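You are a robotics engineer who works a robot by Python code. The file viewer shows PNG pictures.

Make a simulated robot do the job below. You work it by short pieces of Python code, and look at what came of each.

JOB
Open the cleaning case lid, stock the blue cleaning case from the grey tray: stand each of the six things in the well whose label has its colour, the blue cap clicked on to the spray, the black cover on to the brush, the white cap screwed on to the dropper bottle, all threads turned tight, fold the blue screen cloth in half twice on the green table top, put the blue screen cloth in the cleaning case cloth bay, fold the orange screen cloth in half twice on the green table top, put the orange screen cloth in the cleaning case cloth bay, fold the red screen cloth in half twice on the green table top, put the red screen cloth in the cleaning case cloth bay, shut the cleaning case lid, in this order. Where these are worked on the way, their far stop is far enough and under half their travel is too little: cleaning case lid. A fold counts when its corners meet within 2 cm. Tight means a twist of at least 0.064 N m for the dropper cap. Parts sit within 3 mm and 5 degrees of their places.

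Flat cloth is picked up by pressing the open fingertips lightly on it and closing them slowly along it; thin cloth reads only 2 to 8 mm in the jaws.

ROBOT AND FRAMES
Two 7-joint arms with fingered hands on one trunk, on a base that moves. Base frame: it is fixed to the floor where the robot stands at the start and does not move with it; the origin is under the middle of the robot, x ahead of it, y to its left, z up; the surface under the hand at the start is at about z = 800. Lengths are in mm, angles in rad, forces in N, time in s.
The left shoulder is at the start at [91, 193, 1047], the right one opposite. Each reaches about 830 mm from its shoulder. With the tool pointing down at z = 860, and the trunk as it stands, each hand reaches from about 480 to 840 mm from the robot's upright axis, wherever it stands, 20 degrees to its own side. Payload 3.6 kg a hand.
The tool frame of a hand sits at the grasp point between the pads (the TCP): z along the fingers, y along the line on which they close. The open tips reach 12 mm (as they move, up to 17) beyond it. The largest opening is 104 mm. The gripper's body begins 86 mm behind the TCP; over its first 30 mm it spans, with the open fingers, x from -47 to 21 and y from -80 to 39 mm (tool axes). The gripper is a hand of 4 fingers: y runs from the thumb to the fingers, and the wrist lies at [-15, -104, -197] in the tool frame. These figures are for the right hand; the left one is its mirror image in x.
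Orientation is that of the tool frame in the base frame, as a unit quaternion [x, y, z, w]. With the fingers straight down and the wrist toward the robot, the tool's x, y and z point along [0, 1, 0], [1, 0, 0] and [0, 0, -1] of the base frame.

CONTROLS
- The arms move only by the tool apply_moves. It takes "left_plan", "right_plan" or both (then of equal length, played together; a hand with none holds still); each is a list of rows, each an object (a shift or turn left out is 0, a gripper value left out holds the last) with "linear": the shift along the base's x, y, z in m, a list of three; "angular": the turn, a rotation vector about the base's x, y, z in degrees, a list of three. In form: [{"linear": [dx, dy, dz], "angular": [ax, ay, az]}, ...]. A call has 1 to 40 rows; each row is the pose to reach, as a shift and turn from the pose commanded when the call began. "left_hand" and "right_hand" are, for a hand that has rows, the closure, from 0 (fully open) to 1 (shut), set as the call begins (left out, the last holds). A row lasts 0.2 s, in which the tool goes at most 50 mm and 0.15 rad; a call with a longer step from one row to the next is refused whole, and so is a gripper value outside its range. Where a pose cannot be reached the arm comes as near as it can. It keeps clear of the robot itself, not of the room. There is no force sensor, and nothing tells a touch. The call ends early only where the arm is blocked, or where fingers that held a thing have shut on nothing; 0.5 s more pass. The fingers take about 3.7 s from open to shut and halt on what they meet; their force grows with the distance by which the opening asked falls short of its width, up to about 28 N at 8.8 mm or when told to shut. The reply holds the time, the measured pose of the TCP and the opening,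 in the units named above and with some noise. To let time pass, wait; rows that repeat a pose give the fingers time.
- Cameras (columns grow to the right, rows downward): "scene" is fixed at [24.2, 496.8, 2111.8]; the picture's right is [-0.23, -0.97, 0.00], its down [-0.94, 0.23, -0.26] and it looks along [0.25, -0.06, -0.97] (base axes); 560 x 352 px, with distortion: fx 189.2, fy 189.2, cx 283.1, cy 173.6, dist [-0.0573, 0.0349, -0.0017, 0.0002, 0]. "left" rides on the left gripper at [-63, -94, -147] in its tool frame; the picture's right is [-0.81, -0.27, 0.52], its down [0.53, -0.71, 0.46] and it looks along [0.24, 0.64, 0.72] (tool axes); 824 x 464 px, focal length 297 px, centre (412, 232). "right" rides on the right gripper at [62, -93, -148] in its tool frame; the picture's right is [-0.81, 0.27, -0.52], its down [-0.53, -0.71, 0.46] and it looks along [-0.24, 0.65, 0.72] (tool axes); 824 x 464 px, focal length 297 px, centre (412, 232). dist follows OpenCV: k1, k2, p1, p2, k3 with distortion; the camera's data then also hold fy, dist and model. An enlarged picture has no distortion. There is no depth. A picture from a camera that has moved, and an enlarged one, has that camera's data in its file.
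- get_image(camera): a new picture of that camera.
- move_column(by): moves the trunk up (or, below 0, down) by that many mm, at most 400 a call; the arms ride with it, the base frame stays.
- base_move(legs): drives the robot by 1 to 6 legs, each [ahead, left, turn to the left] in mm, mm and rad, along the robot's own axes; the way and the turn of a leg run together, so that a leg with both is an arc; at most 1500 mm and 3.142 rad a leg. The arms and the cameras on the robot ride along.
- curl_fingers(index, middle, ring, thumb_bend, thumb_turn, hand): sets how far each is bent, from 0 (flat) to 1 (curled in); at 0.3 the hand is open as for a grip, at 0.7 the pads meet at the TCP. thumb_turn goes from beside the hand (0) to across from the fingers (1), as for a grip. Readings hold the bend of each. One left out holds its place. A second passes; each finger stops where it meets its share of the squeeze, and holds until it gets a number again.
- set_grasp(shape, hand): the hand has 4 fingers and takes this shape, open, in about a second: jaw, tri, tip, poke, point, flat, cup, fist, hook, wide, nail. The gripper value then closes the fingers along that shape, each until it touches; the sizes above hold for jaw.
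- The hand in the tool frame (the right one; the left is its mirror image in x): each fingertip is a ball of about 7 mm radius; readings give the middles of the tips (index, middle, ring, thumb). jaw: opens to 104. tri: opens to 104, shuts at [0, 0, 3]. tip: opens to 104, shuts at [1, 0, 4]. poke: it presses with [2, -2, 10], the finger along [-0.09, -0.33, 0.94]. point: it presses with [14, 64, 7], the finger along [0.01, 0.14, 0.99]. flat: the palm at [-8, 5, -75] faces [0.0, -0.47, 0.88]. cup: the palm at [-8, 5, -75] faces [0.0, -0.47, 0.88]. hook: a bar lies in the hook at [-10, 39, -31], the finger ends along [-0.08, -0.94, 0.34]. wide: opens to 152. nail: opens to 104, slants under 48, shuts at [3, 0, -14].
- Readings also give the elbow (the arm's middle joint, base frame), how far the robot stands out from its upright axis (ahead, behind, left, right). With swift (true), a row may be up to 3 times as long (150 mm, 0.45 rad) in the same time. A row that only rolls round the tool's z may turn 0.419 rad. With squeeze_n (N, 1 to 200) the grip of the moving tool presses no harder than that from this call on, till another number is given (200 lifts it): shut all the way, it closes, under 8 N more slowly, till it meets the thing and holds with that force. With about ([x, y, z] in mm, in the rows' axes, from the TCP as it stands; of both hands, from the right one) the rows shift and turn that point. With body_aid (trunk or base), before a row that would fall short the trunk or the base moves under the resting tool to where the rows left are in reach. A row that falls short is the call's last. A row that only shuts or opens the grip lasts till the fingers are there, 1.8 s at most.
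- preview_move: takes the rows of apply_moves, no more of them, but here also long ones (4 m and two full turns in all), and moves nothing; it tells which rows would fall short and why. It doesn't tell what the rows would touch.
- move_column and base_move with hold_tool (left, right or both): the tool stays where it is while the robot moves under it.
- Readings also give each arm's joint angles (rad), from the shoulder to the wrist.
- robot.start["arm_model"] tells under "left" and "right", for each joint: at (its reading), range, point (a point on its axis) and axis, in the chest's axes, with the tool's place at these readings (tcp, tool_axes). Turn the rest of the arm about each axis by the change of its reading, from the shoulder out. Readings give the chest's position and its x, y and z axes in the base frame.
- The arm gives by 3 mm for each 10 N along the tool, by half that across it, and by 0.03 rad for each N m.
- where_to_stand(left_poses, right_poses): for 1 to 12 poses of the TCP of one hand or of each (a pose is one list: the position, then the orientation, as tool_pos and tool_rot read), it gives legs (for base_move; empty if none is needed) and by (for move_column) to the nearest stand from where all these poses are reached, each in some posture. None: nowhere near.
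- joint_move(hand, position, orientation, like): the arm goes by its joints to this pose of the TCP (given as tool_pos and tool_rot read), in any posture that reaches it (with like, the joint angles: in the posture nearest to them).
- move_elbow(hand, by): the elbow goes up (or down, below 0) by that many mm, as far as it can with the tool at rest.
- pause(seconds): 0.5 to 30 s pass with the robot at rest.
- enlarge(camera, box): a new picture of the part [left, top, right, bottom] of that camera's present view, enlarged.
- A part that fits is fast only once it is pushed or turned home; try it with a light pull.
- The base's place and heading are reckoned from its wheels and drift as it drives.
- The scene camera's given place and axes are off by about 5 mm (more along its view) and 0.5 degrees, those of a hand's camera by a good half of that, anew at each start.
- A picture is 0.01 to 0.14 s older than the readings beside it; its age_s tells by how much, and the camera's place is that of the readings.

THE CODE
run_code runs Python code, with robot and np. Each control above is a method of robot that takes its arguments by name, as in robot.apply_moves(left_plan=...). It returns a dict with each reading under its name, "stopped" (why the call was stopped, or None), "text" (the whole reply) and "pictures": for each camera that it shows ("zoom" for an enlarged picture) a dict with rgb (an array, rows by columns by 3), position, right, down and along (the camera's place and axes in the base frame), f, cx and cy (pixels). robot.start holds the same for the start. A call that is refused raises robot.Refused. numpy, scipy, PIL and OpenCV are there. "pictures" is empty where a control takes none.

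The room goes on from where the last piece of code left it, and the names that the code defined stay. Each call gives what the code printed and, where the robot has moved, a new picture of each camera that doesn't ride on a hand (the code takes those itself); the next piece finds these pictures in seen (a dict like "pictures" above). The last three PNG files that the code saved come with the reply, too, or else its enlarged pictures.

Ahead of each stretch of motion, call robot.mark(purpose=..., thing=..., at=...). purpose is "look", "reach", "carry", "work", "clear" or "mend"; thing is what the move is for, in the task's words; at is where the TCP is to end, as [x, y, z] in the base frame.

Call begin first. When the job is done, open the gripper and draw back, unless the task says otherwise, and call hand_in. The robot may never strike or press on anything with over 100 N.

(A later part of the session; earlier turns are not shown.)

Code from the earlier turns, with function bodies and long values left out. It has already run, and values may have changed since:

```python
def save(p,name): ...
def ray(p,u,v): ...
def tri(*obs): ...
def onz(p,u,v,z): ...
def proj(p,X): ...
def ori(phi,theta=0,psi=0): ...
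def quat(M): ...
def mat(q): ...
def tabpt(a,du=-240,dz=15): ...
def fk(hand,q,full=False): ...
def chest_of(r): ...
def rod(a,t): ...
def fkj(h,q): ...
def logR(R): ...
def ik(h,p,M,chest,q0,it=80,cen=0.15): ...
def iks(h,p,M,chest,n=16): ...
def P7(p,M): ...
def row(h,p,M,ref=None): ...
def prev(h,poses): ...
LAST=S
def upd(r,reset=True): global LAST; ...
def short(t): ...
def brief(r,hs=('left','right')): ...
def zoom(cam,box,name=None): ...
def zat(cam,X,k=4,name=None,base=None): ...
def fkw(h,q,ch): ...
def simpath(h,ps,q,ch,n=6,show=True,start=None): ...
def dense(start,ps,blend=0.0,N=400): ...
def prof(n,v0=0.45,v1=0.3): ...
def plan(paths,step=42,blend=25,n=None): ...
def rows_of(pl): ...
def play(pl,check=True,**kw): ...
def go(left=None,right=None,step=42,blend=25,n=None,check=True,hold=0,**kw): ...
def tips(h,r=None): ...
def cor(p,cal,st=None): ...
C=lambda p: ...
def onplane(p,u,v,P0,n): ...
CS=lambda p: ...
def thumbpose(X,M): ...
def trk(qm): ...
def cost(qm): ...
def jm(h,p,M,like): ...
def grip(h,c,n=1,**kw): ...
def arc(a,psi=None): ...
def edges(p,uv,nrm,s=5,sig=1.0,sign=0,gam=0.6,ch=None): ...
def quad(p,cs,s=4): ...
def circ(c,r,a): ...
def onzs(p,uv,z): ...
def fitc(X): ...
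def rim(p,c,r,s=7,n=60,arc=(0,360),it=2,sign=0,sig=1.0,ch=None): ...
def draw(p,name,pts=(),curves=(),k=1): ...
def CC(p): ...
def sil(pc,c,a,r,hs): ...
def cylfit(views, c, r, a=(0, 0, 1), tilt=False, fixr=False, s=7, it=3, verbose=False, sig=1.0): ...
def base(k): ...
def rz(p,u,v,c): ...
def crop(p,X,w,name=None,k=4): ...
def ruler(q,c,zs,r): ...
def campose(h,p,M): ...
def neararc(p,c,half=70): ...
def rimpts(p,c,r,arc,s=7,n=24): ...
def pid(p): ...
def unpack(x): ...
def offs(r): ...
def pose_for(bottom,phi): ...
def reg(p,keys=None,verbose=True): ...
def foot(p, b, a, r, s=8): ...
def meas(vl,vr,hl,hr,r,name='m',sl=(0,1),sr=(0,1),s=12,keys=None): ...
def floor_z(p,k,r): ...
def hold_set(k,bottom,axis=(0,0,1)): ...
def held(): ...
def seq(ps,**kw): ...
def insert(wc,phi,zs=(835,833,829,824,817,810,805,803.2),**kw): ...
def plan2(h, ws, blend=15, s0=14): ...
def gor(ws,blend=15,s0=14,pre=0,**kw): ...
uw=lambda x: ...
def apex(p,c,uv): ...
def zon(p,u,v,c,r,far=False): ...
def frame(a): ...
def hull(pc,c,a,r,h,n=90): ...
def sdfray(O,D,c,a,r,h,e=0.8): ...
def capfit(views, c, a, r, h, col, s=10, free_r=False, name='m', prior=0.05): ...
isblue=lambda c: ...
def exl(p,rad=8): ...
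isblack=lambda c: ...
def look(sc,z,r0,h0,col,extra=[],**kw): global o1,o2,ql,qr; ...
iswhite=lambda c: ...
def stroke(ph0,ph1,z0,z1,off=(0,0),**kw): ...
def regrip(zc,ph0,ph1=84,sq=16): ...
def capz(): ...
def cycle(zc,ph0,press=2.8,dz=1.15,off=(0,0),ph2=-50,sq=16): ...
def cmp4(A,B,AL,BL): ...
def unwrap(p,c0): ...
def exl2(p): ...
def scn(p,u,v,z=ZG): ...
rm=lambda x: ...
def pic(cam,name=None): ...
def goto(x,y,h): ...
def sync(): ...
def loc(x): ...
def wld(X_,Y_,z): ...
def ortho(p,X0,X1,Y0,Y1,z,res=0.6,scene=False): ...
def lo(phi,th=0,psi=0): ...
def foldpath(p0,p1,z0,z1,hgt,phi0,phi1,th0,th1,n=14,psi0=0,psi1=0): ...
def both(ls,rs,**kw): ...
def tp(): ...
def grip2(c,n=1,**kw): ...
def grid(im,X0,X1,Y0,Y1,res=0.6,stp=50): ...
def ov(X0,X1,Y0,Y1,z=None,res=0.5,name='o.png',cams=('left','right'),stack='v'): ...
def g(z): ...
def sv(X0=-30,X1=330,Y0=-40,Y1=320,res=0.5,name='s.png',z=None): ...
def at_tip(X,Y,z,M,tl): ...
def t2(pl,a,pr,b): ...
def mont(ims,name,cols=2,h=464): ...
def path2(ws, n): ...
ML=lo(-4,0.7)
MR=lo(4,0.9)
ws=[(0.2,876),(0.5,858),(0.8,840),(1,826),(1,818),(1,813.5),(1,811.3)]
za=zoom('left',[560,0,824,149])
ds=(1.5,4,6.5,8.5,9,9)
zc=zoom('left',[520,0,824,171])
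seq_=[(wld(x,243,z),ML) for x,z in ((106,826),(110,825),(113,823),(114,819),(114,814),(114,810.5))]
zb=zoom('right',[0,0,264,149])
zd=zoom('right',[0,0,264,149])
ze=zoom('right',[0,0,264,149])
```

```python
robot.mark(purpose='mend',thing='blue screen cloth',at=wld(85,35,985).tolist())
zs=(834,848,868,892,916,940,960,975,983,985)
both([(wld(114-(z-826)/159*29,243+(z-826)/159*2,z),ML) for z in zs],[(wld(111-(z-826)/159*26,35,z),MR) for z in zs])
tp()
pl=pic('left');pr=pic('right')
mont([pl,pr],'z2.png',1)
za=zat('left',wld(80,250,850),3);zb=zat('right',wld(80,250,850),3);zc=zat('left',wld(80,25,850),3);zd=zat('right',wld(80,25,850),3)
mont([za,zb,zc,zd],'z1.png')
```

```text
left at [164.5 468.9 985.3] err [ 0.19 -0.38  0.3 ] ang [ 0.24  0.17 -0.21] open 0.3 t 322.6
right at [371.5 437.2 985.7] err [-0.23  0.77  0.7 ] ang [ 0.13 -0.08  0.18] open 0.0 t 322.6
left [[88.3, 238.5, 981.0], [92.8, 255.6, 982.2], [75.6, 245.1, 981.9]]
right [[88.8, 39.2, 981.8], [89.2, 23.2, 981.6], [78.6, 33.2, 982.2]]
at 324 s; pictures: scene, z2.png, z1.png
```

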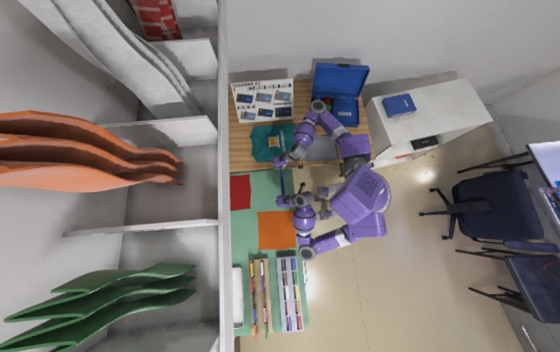

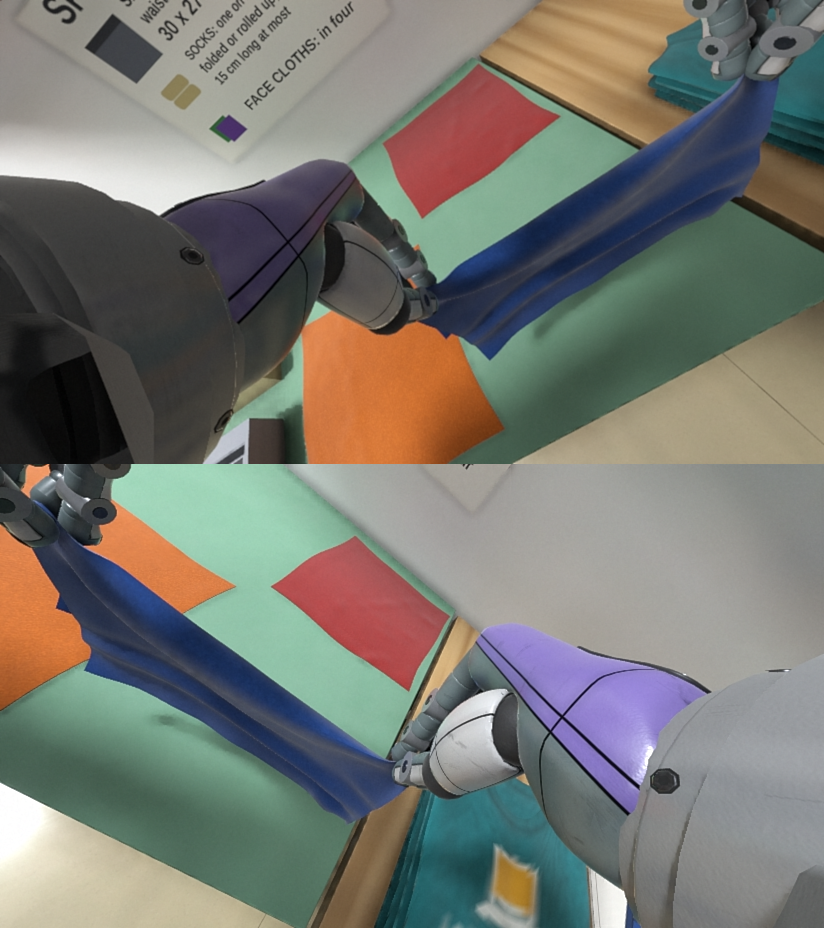

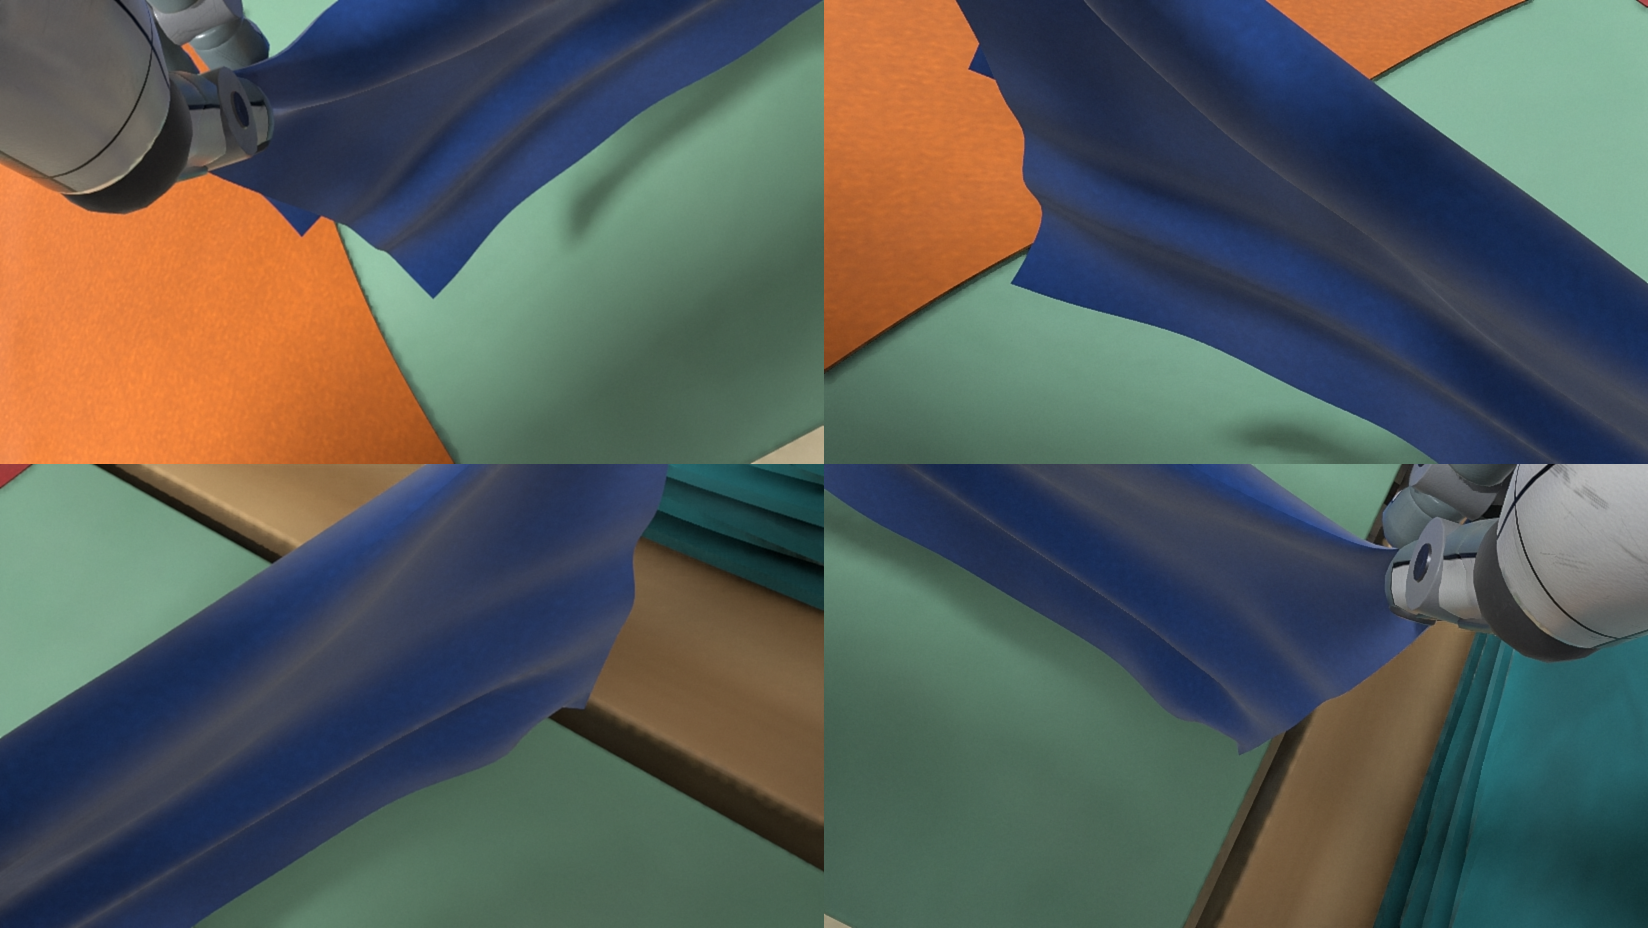

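```python
for a,b in (((za,433,298),(zb,1011-824,284)),((za,302,237),(zb,968-824,69)),((zc,586,709-464),(zd,1240-824,755-464))):
    X,res=tri(a,b);print(loc(X),X[2].round(1),res)
```

```text
[ 56.96 252.24] 853.9 [2.59 2.59]
[ 73.48 264.22] 905.9 [1.15 1.15]
[71.83 11.81] 835.9 [1.92 1.92]
at 324 s; pictures: none, as the robot has not moved
```

```python
robot.mark(purpose='mend',thing='blue screen cloth',at=wld(225,35,822).tolist())
Q=path2([(85,245,35,985,0.8),(78,245,35,968,0.8),(90,245,35,950,0),(125,245,35,915,-4),(165,245,35,872,-10),(200,245,35,836,-18),(225,245,35,821,-22)],18)
L=[(wld(q[0],q[1],q[3]),lo(-4,q[4])) for q in Q];R=[(wld(q[0],q[2],q[3]),lo(4,q[4])) for q in Q]
both(L,R)
tp()
pl=pic('left');pr=pic('right')
mont([pl,pr],'z2.png',1)
zz=sv(-30,330)
```

```text
left at [186.4 607.6 821.7] err [0.19 0.04 0.7 ] ang [-0.18 -0.07 -0.09] open 0.3 t 327.8
right at [393.1 575.5 821.3] err [-0.53  0.79  0.3 ] ang [0.08 0.   0.21] open 0.0 t 327.8
left [[226.7, 238.7, 816.2], [231.4, 255.8, 815.9], [215.4, 245.2, 822.1]]
right [[228.1, 39.9, 816.1], [227.4, 23.3, 816.5], [219.3, 33.4, 820.1]]
at 328 s; pictures: scene, z2.png, s.png
```

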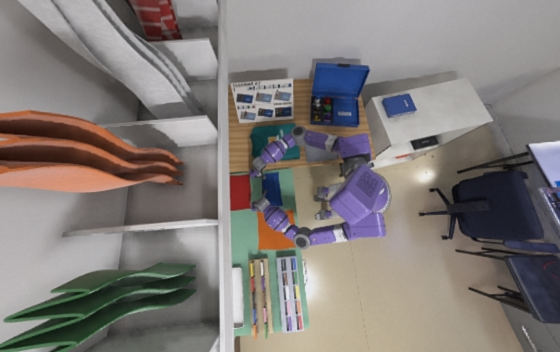

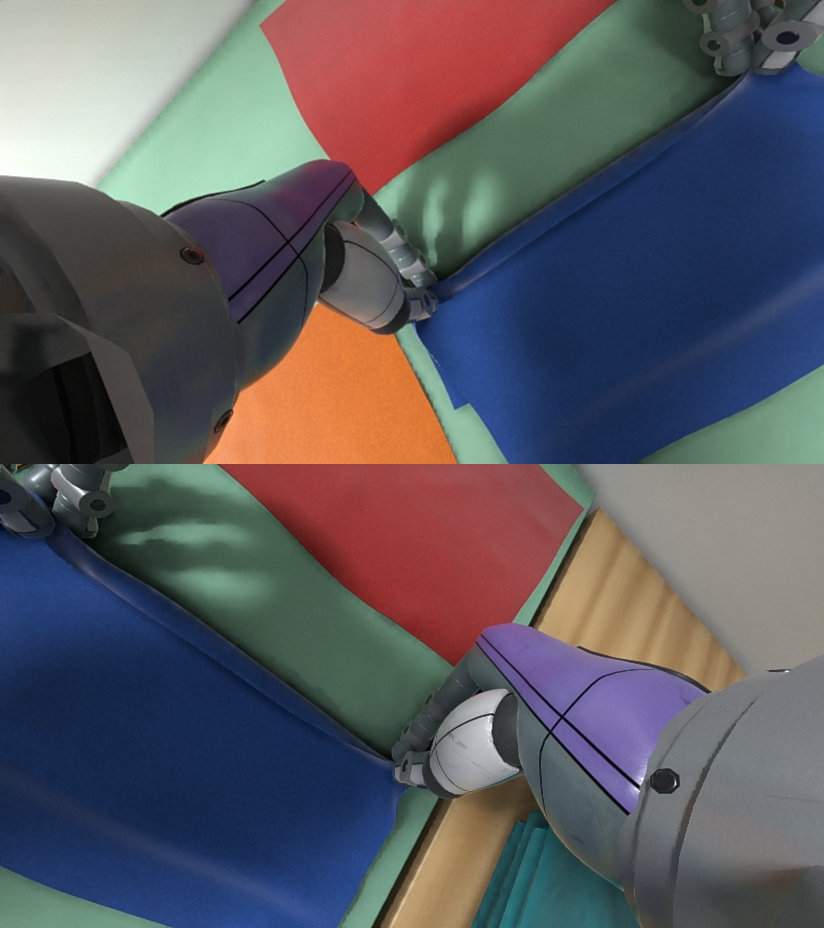

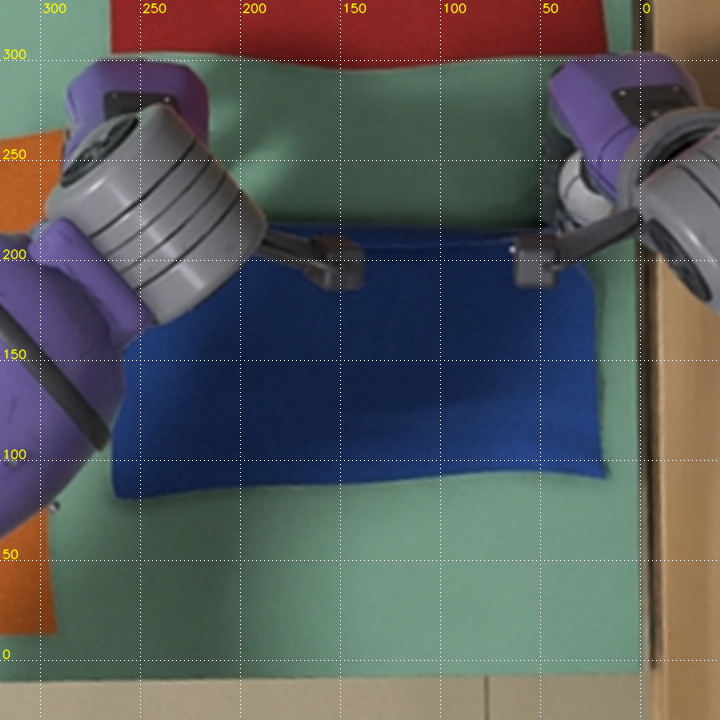

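```python
print('B-left corner',loc(onz(pl,455,408,801)))
ws=[(225,821.5,-22),(227,823,-22),(231,825,-22),(236,828,-21),(238,838,-16),(232,848,-9),(218,850,-3),(205,846,0.8)]
both([(wld(x,245,z),lo(-4,t)) for x,z,t in ws],[(wld(x,35,z),lo(4,t)) for x,z,t in ws],left_hand=0.7,right_hand=0.7)
P=ov(60,260,-10,290,z=802,res=0.4)
z1=zoom('left',[520,0,824,220]); z2=zoom('right',[0,0,304,220])
mont([P['left'],P['right'],z1,z2],'z1.png')
```

```text
B-left corner [152.13 266.96]
left at [183.4 587.4 846.6] err [ 0.31 -0.4   0.6 ] ang [ 0.21 -0.28  0.03] open 29.6 t 330.8
right at [390.6 555.8 845.8] err [ 0.1   0.85 -0.2 ] ang [-0.12 -0.19  0.07] open 30.7 t 330.8
at 331 s; pictures: scene, o.png, z1.png
```

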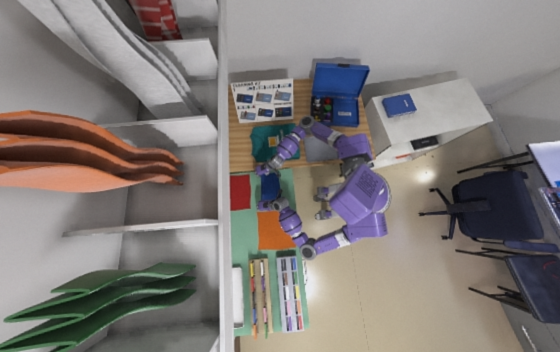

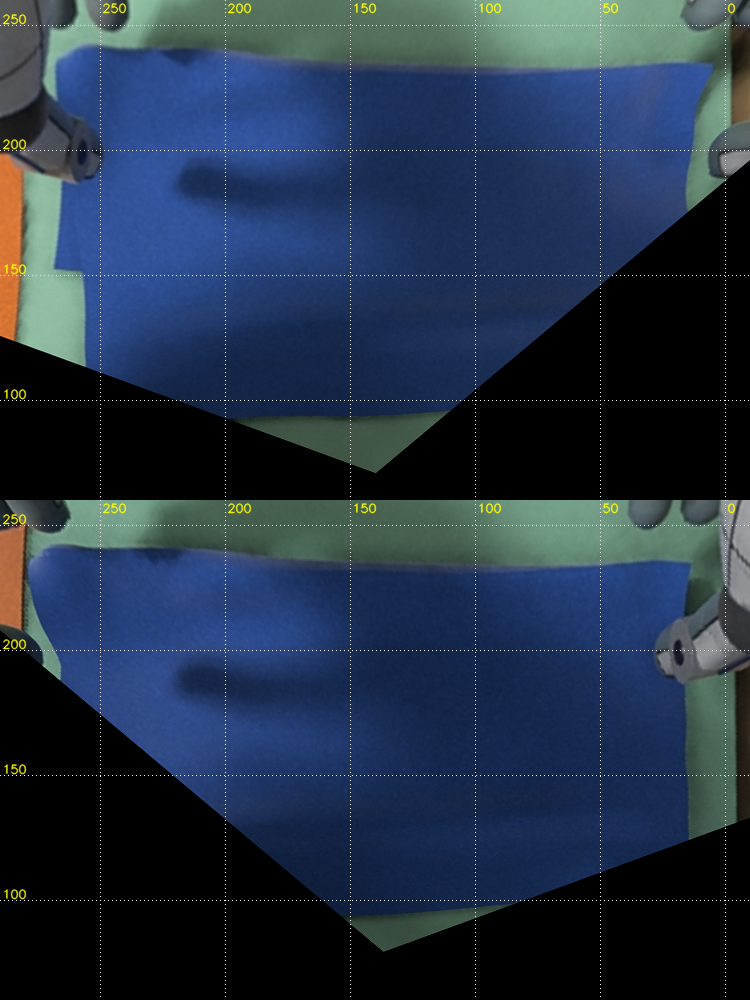

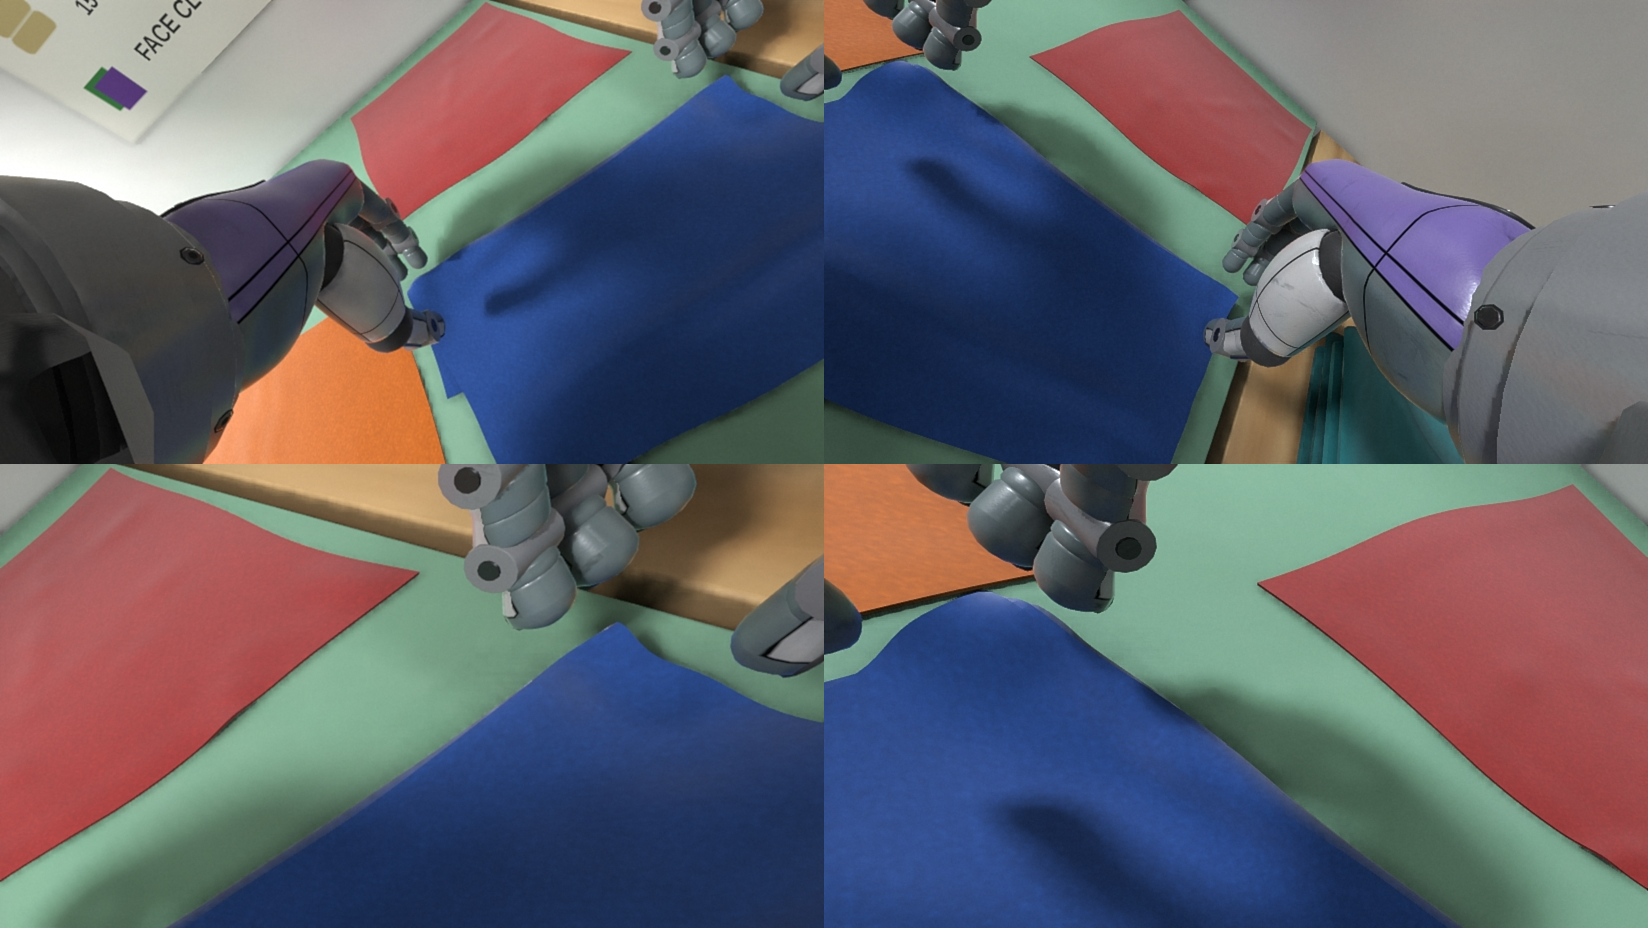

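```python
robot.mark(purpose='mend',thing='blue screen cloth',at=wld(210,33,811).tolist())
zs=(836,826,819,814,810.5)
both([(wld(204.5,244,z),ML) for z in zs],[(wld(210,33,z),MR) for z in zs],left_hand=0.71,right_hand=0.785)
tp()
za=zoom('left',[560,0,824,149]); zb=zoom('right',[0,0,264,149])
grip2(1.0,n=5,squeeze_n=12)
zs=(814,821,830)
both([(wld(204.5,244,z),ML) for z in zs],[(wld(210,33,z),MR) for z in zs])
tp()
zc=zoom('left',[560,0,824,149]); zd=zoom('right',[0,0,264,149])
mont([za,zb,zc,zd],'z1.png')
```

```text
left at [184.4 587.3 814.4] err [0.41 0.15 3.9 ] ang [ 0.3 -0.3 -0.1] open 29.4 t 332.2
right at [392.8 560.6 813.5] err [-0.46  1.02  3.  ] ang [0.25 0.03 0.19] open 21.1 t 332.2
left [[223.8, 236.7, 810.4], [228.0, 253.1, 811.0], [180.9, 244.7, 810.7]]
right [[228.8, 41.3, 810.0], [230.5, 24.8, 810.5], [195.4, 31.9, 809.7]]
left open 0.0 err [0.41 0.35 3.1 ] [[-5.9, 0.9, 3.7], [9.4, -0.5, 3.8], [26.7, -1.4, 0.8], [0.5, -14.1, 2.8]]
right open 0.0 err [-0.76  1.02  2.8 ] [[5.5, 3.5, 3.5], [-11.1, 0.3, 2.9], [-27.0, -0.9, -0.1], [0.1, -9.1, 2.4]]
t 335.1 None
left at [184.5 586.5 829.9] err [ 0.51 -0.65 -0.1 ] ang [ 0.19 -0.29 -0.1 ] open 0.0 t 336.1
right at [393.2 559.5 829.5] err [-0.06 -0.08 -0.5 ] ang [0.02 0.04 0.19] open 0.0 t 336.1
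left [[204.6, 239.3, 827.2], [204.2, 252.8, 826.1], [190.0, 244.9, 826.9]]
right [[212.0, 40.3, 825.8], [211.1, 22.0, 826.6], [202.1, 32.4, 827.1]]
at 336 s; pictures: scene, z1.png
```

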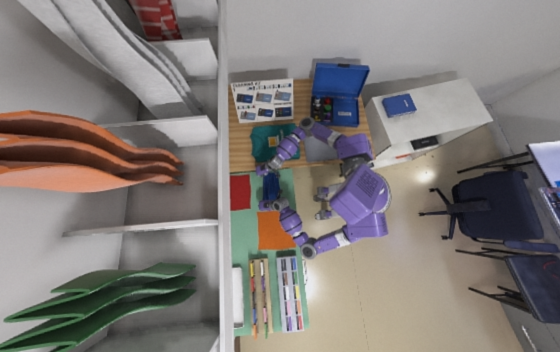

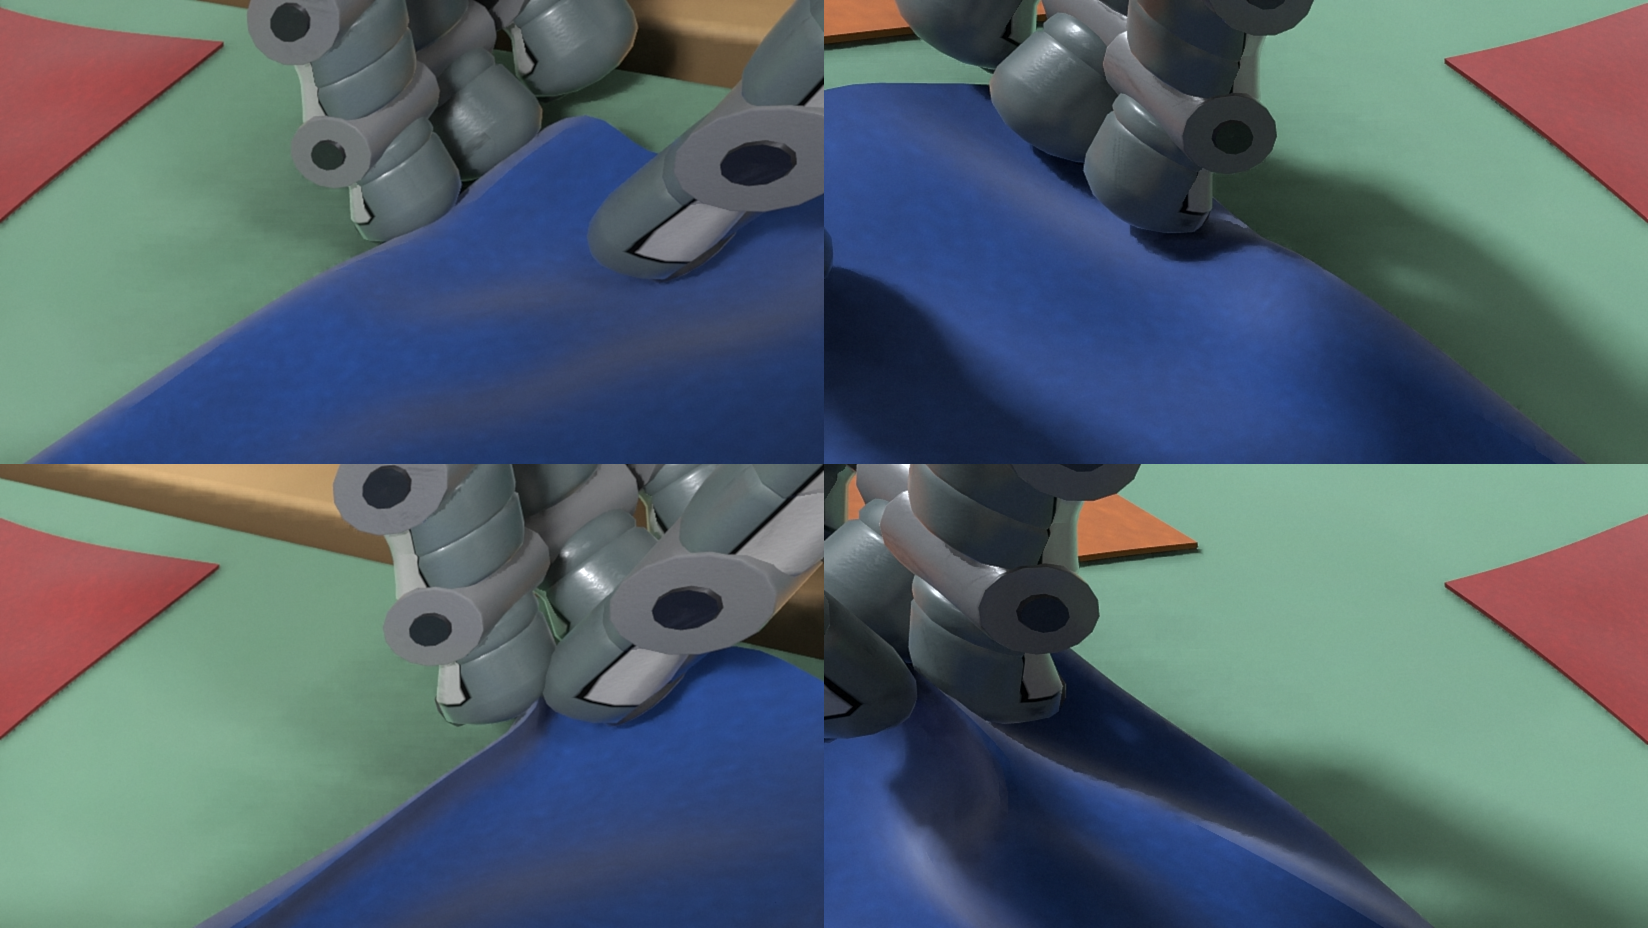

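```python
robot.mark(purpose='work',thing='blue screen cloth',at=wld(55,33,965).tolist())
Q=path2([(207,244,33,830,0.8),(190,244,33,870,0.8),(150,244,33,920,0.8),(95,244,33,958,0.8),(55,244,33,966,0.8)],12)
both([(wld(q[0],q[1],q[3]),ML) for q in Q],[(wld(q[0],q[2],q[3]),MR) for q in Q])
tp()
pl=pic('left');pr=pic('right')
mont([pl,pr],'z2.png',1)
za=zat('left',wld(45,250,850),3);zb=zat('right',wld(45,250,850),3);zc=zat('left',wld(45,25,850),3);zd=zat('right',wld(45,25,850),3)
mont([za,zb,zc,zd],'z1.png')
```

```text
left at [160.2 438.9 966. ] err [-0.41 -0.59  0.  ] ang [ 0.19 -0.29  0.03] open 0.0 t 338.9
right at [368.9 406.1 965.4] err [-0.11 -0.39 -0.6 ] ang [0.13 0.03 0.07] open 0.0 t 338.9
left [[55.0, 240.2, 963.3], [54.6, 253.7, 962.2], [40.4, 245.8, 963.0]]
right [[56.8, 40.3, 961.8], [55.7, 22.0, 962.5], [46.8, 32.4, 963.0]]
at 341 s; pictures: scene, z2.png, z1.png
```

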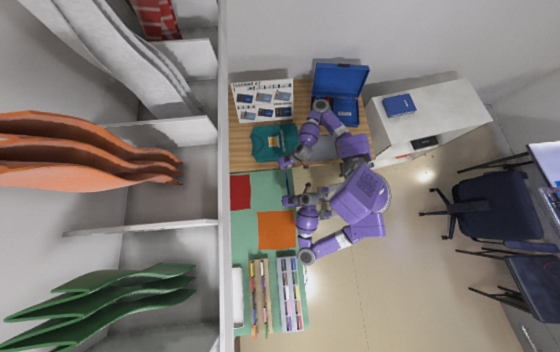

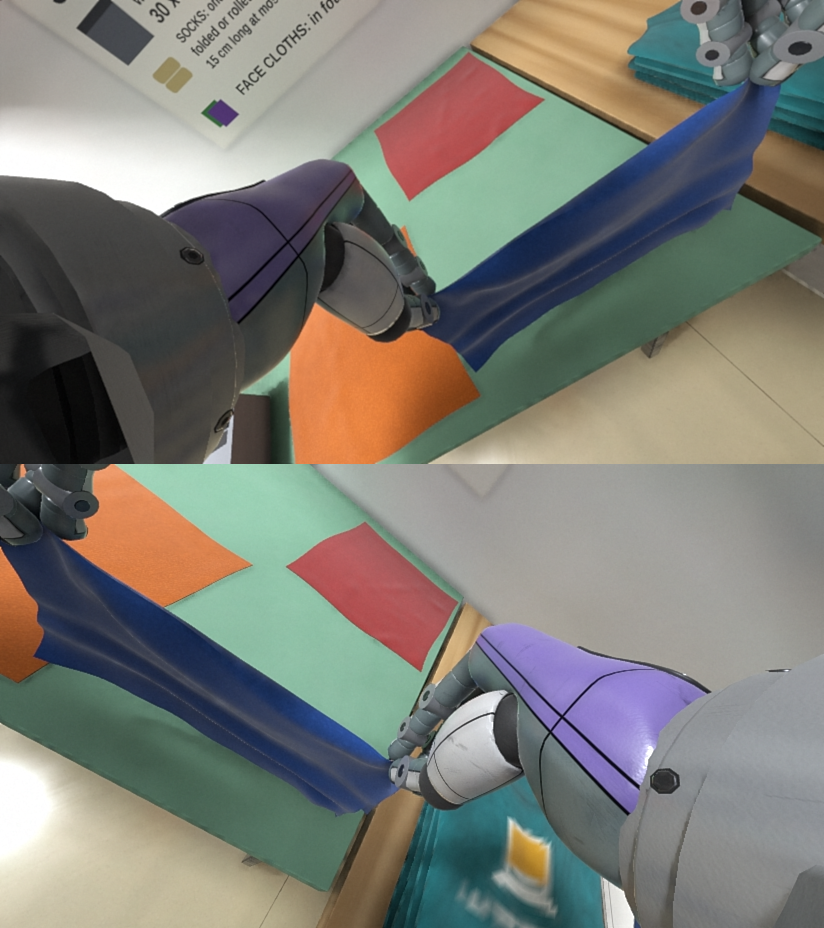

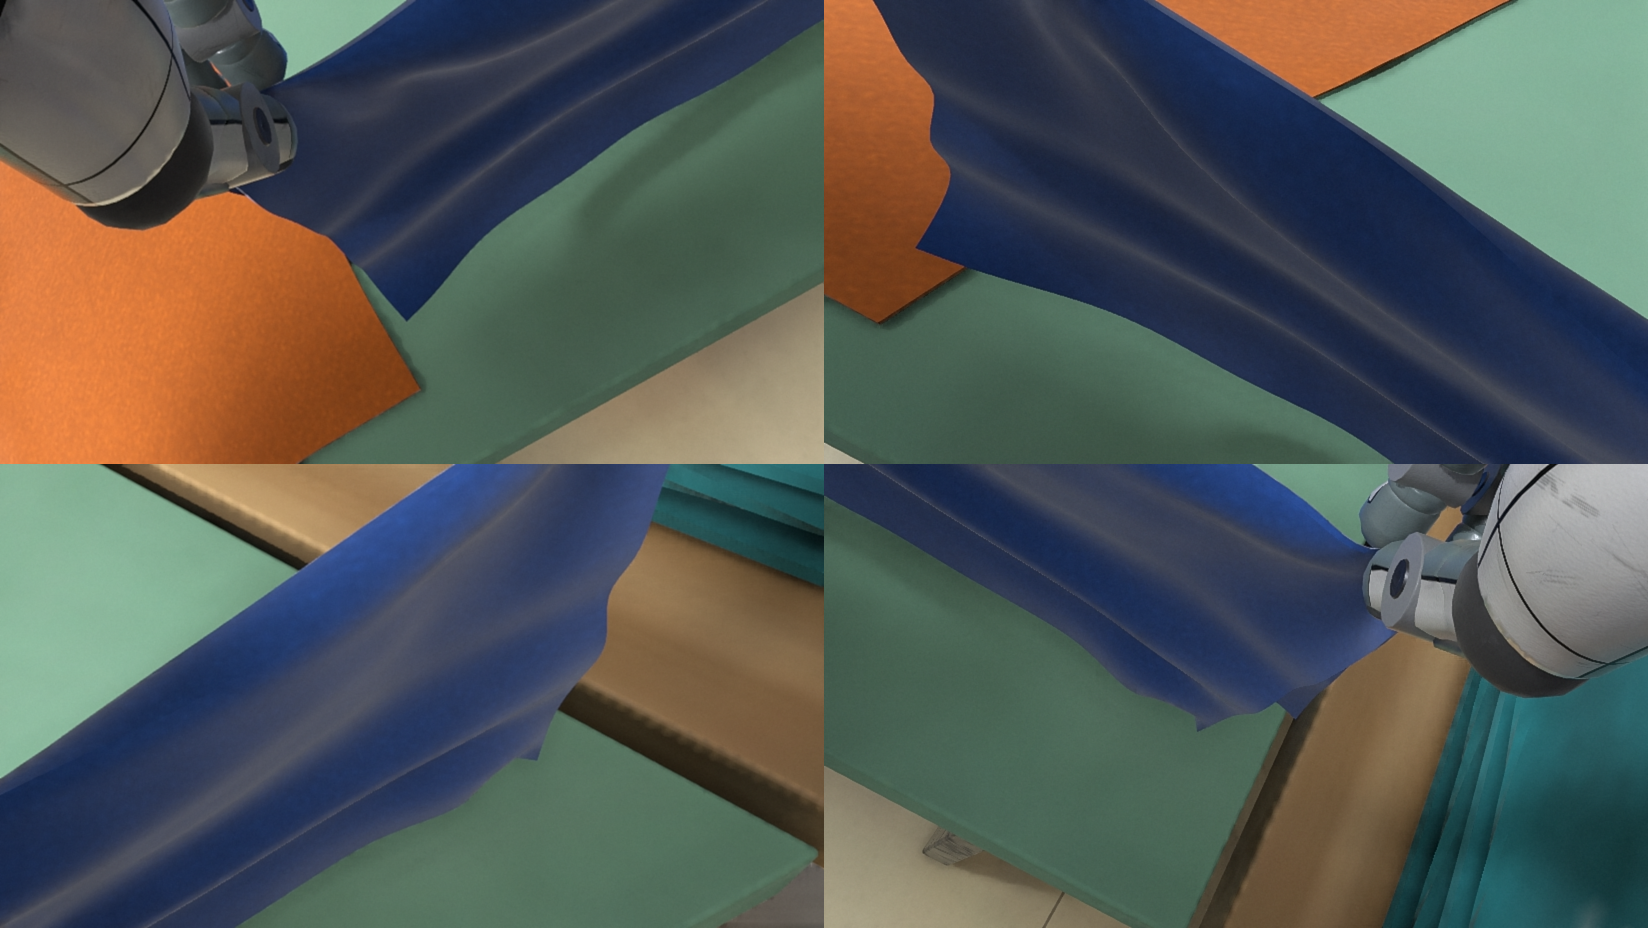

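```python
robot.mark(purpose='work',thing='blue screen cloth',at=wld(200,35,821).tolist())
Q=path2([(55,244,33,966,0.8),(50,244,33,942,0.8),(62,244,33,924,0),(88,244,33,910,-2),(125,244,33,878,-8),(170,244,33,838,-17),(200,244,33,821,-22)],18)
both([(wld(q[0],q[1],q[3]),lo(-4,q[4])) for q in Q],[(wld(q[0],q[2],q[3]),lo(4,q[4])) for q in Q])
tp()
pl=pic('left');pr=pic('right')
mont([pl,pr],'z2.png',1)
zz=sv(-30,330)
```

```text
left at [183.1 582.4 821.4] err [-0.19 -0.31  0.4 ] ang [-0.08 -0.19 -0.07] open 0.0 t 345.4
right at [391.4 550.2 821.5] err [-0.29  0.5   0.5 ] ang [0.09 0.2  0.06] open 0.0 t 345.4
left [[199.0, 240.0, 818.0], [198.4, 253.6, 818.0], [185.6, 245.7, 824.1]]
right [[201.0, 40.5, 817.1], [200.4, 22.2, 818.7], [192.3, 32.7, 822.3]]
at 347 s; pictures: scene, z2.png, s.png
```

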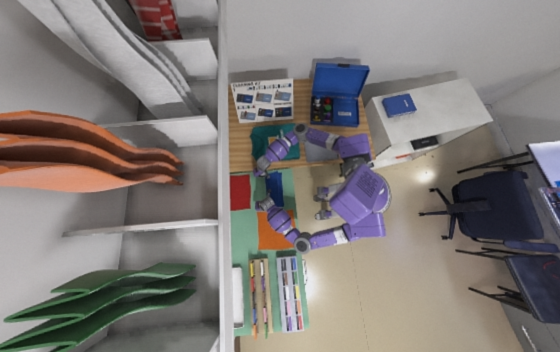

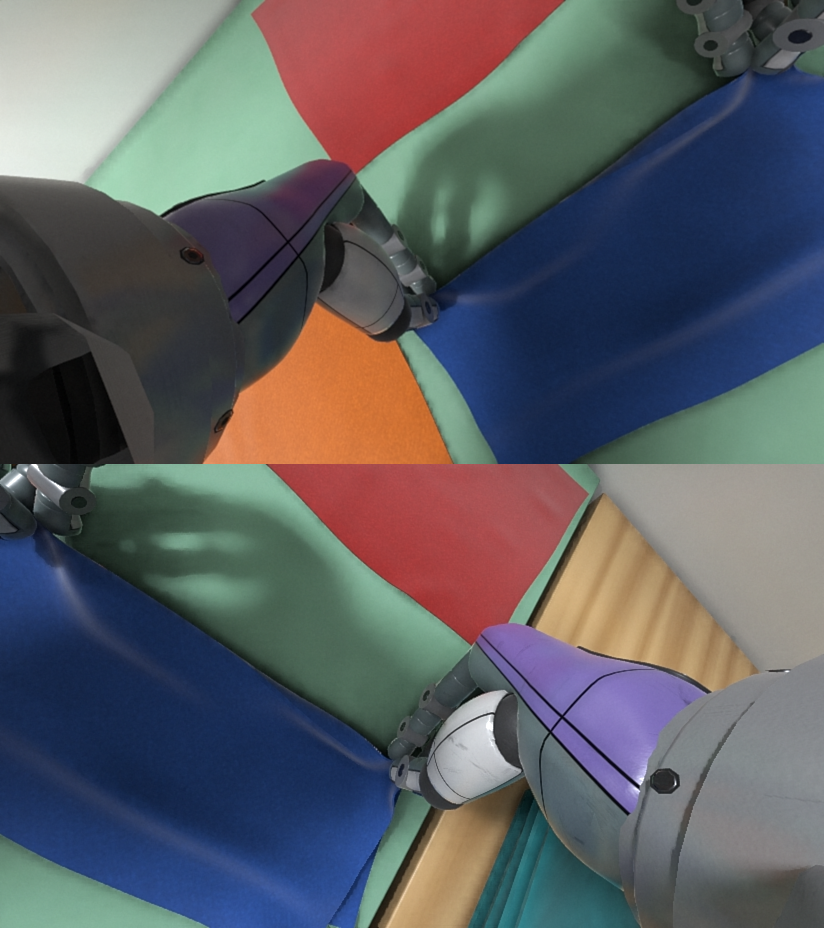

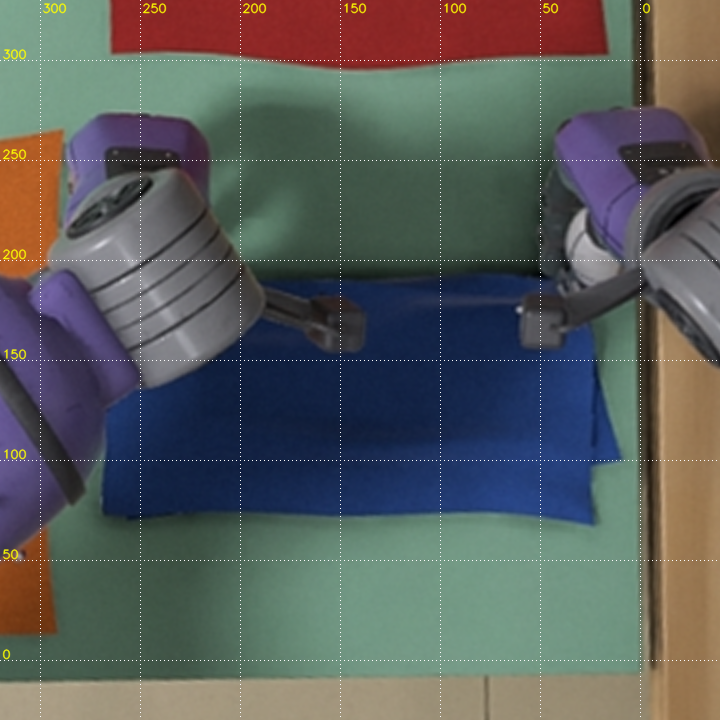

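```python
robot.mark(purpose='mend',thing='blue screen cloth',at=wld(205,36,821).tolist())
ws=[(200,821.5,-22),(202,823,-22),(206,825,-22),(210,828,-20),(210,838,-13),(202,846,-5),(188,846,3),(175,840,11),(168,832,18)]
play({'right':[(wld(x,33+i*0.8,z),lo(4,t)) for i,(x,z,t) in enumerate(ws)]},right_hand=0.7)
th=LAST['right_fingertips'][3];print(th)
M=lo(4,18)
P=ov(40,240,-10,290,z=802,res=0.4)
zz=sv(-30,260)
```

```text
right at [379.9 519.1 831.8] err [-0.47  0.   -0.2 ] ang [ 0.09  0.22 -0.07] open 29.1 t 350.1
[0.4, -24.4, 3.0]
at 351 s; pictures: scene, o.png, s.png
```

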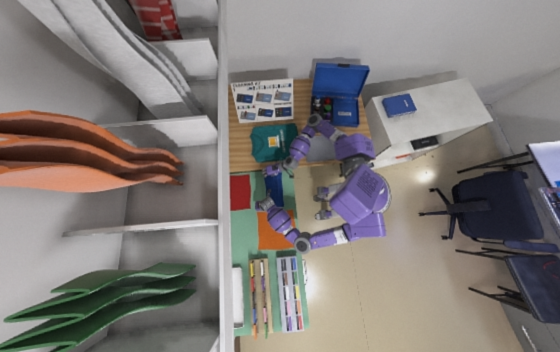

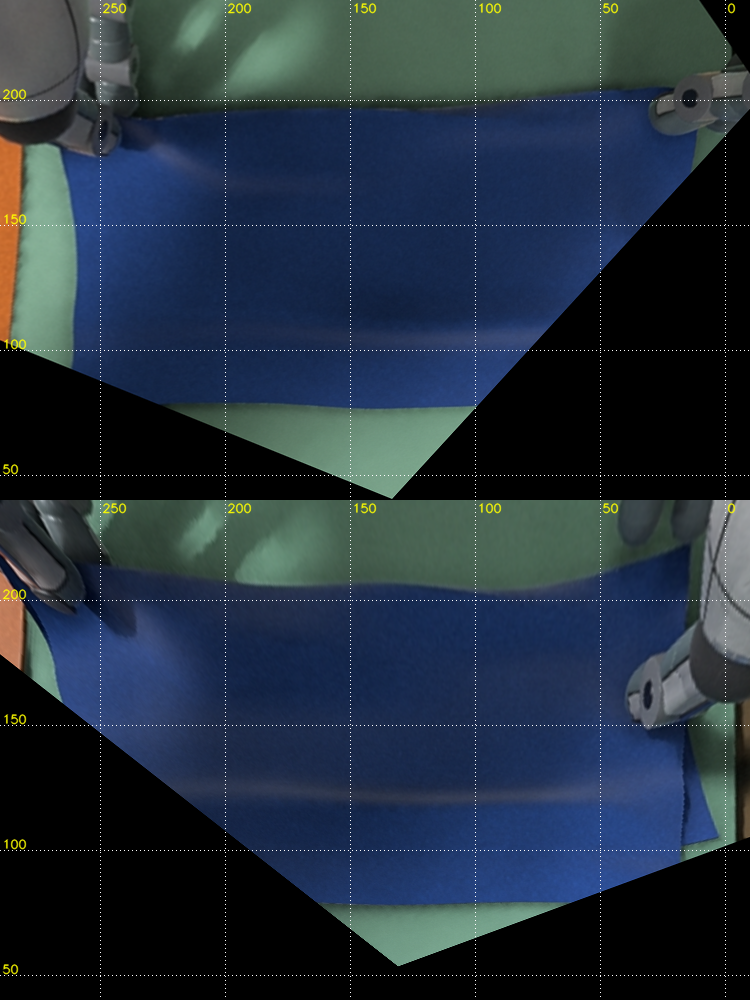

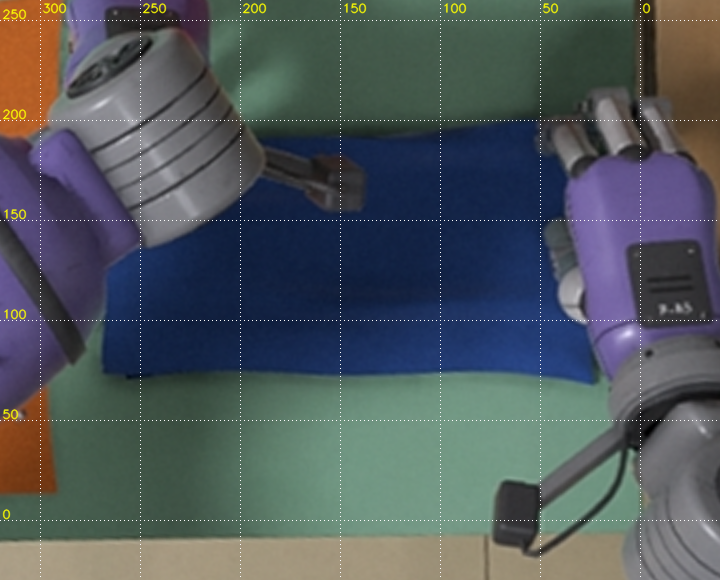

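```python
ps=[at_tip(148,40,z,M,th) for z in (816,812,810)]+[at_tip(148+d,40-d/6,810,M,th) for d in (4,11,19,27,33,36)]
play({'right':ps})
tp()
P=ov(40,240,-10,290,z=802,res=0.4)
zz=sv(-30,260)
z1=zoom('left',[560,0,824,200]);mont([z1,P['right']],'z1.png',1)
```

```text
right at [390.8 555.9 820.4] err [ 0.26 -0.31  0.01] ang [-0.15  0.12 -0.09] open 33.0 t 354.4
left [[199.0, 240.0, 817.9], [198.4, 253.6, 817.9], [185.6, 245.7, 824.0]]
right [[228.7, 43.0, 823.5], [229.8, 25.2, 823.8], [183.8, 34.1, 811.0]]
at 354 s; pictures: scene, o.png, s.png, z1.png
```

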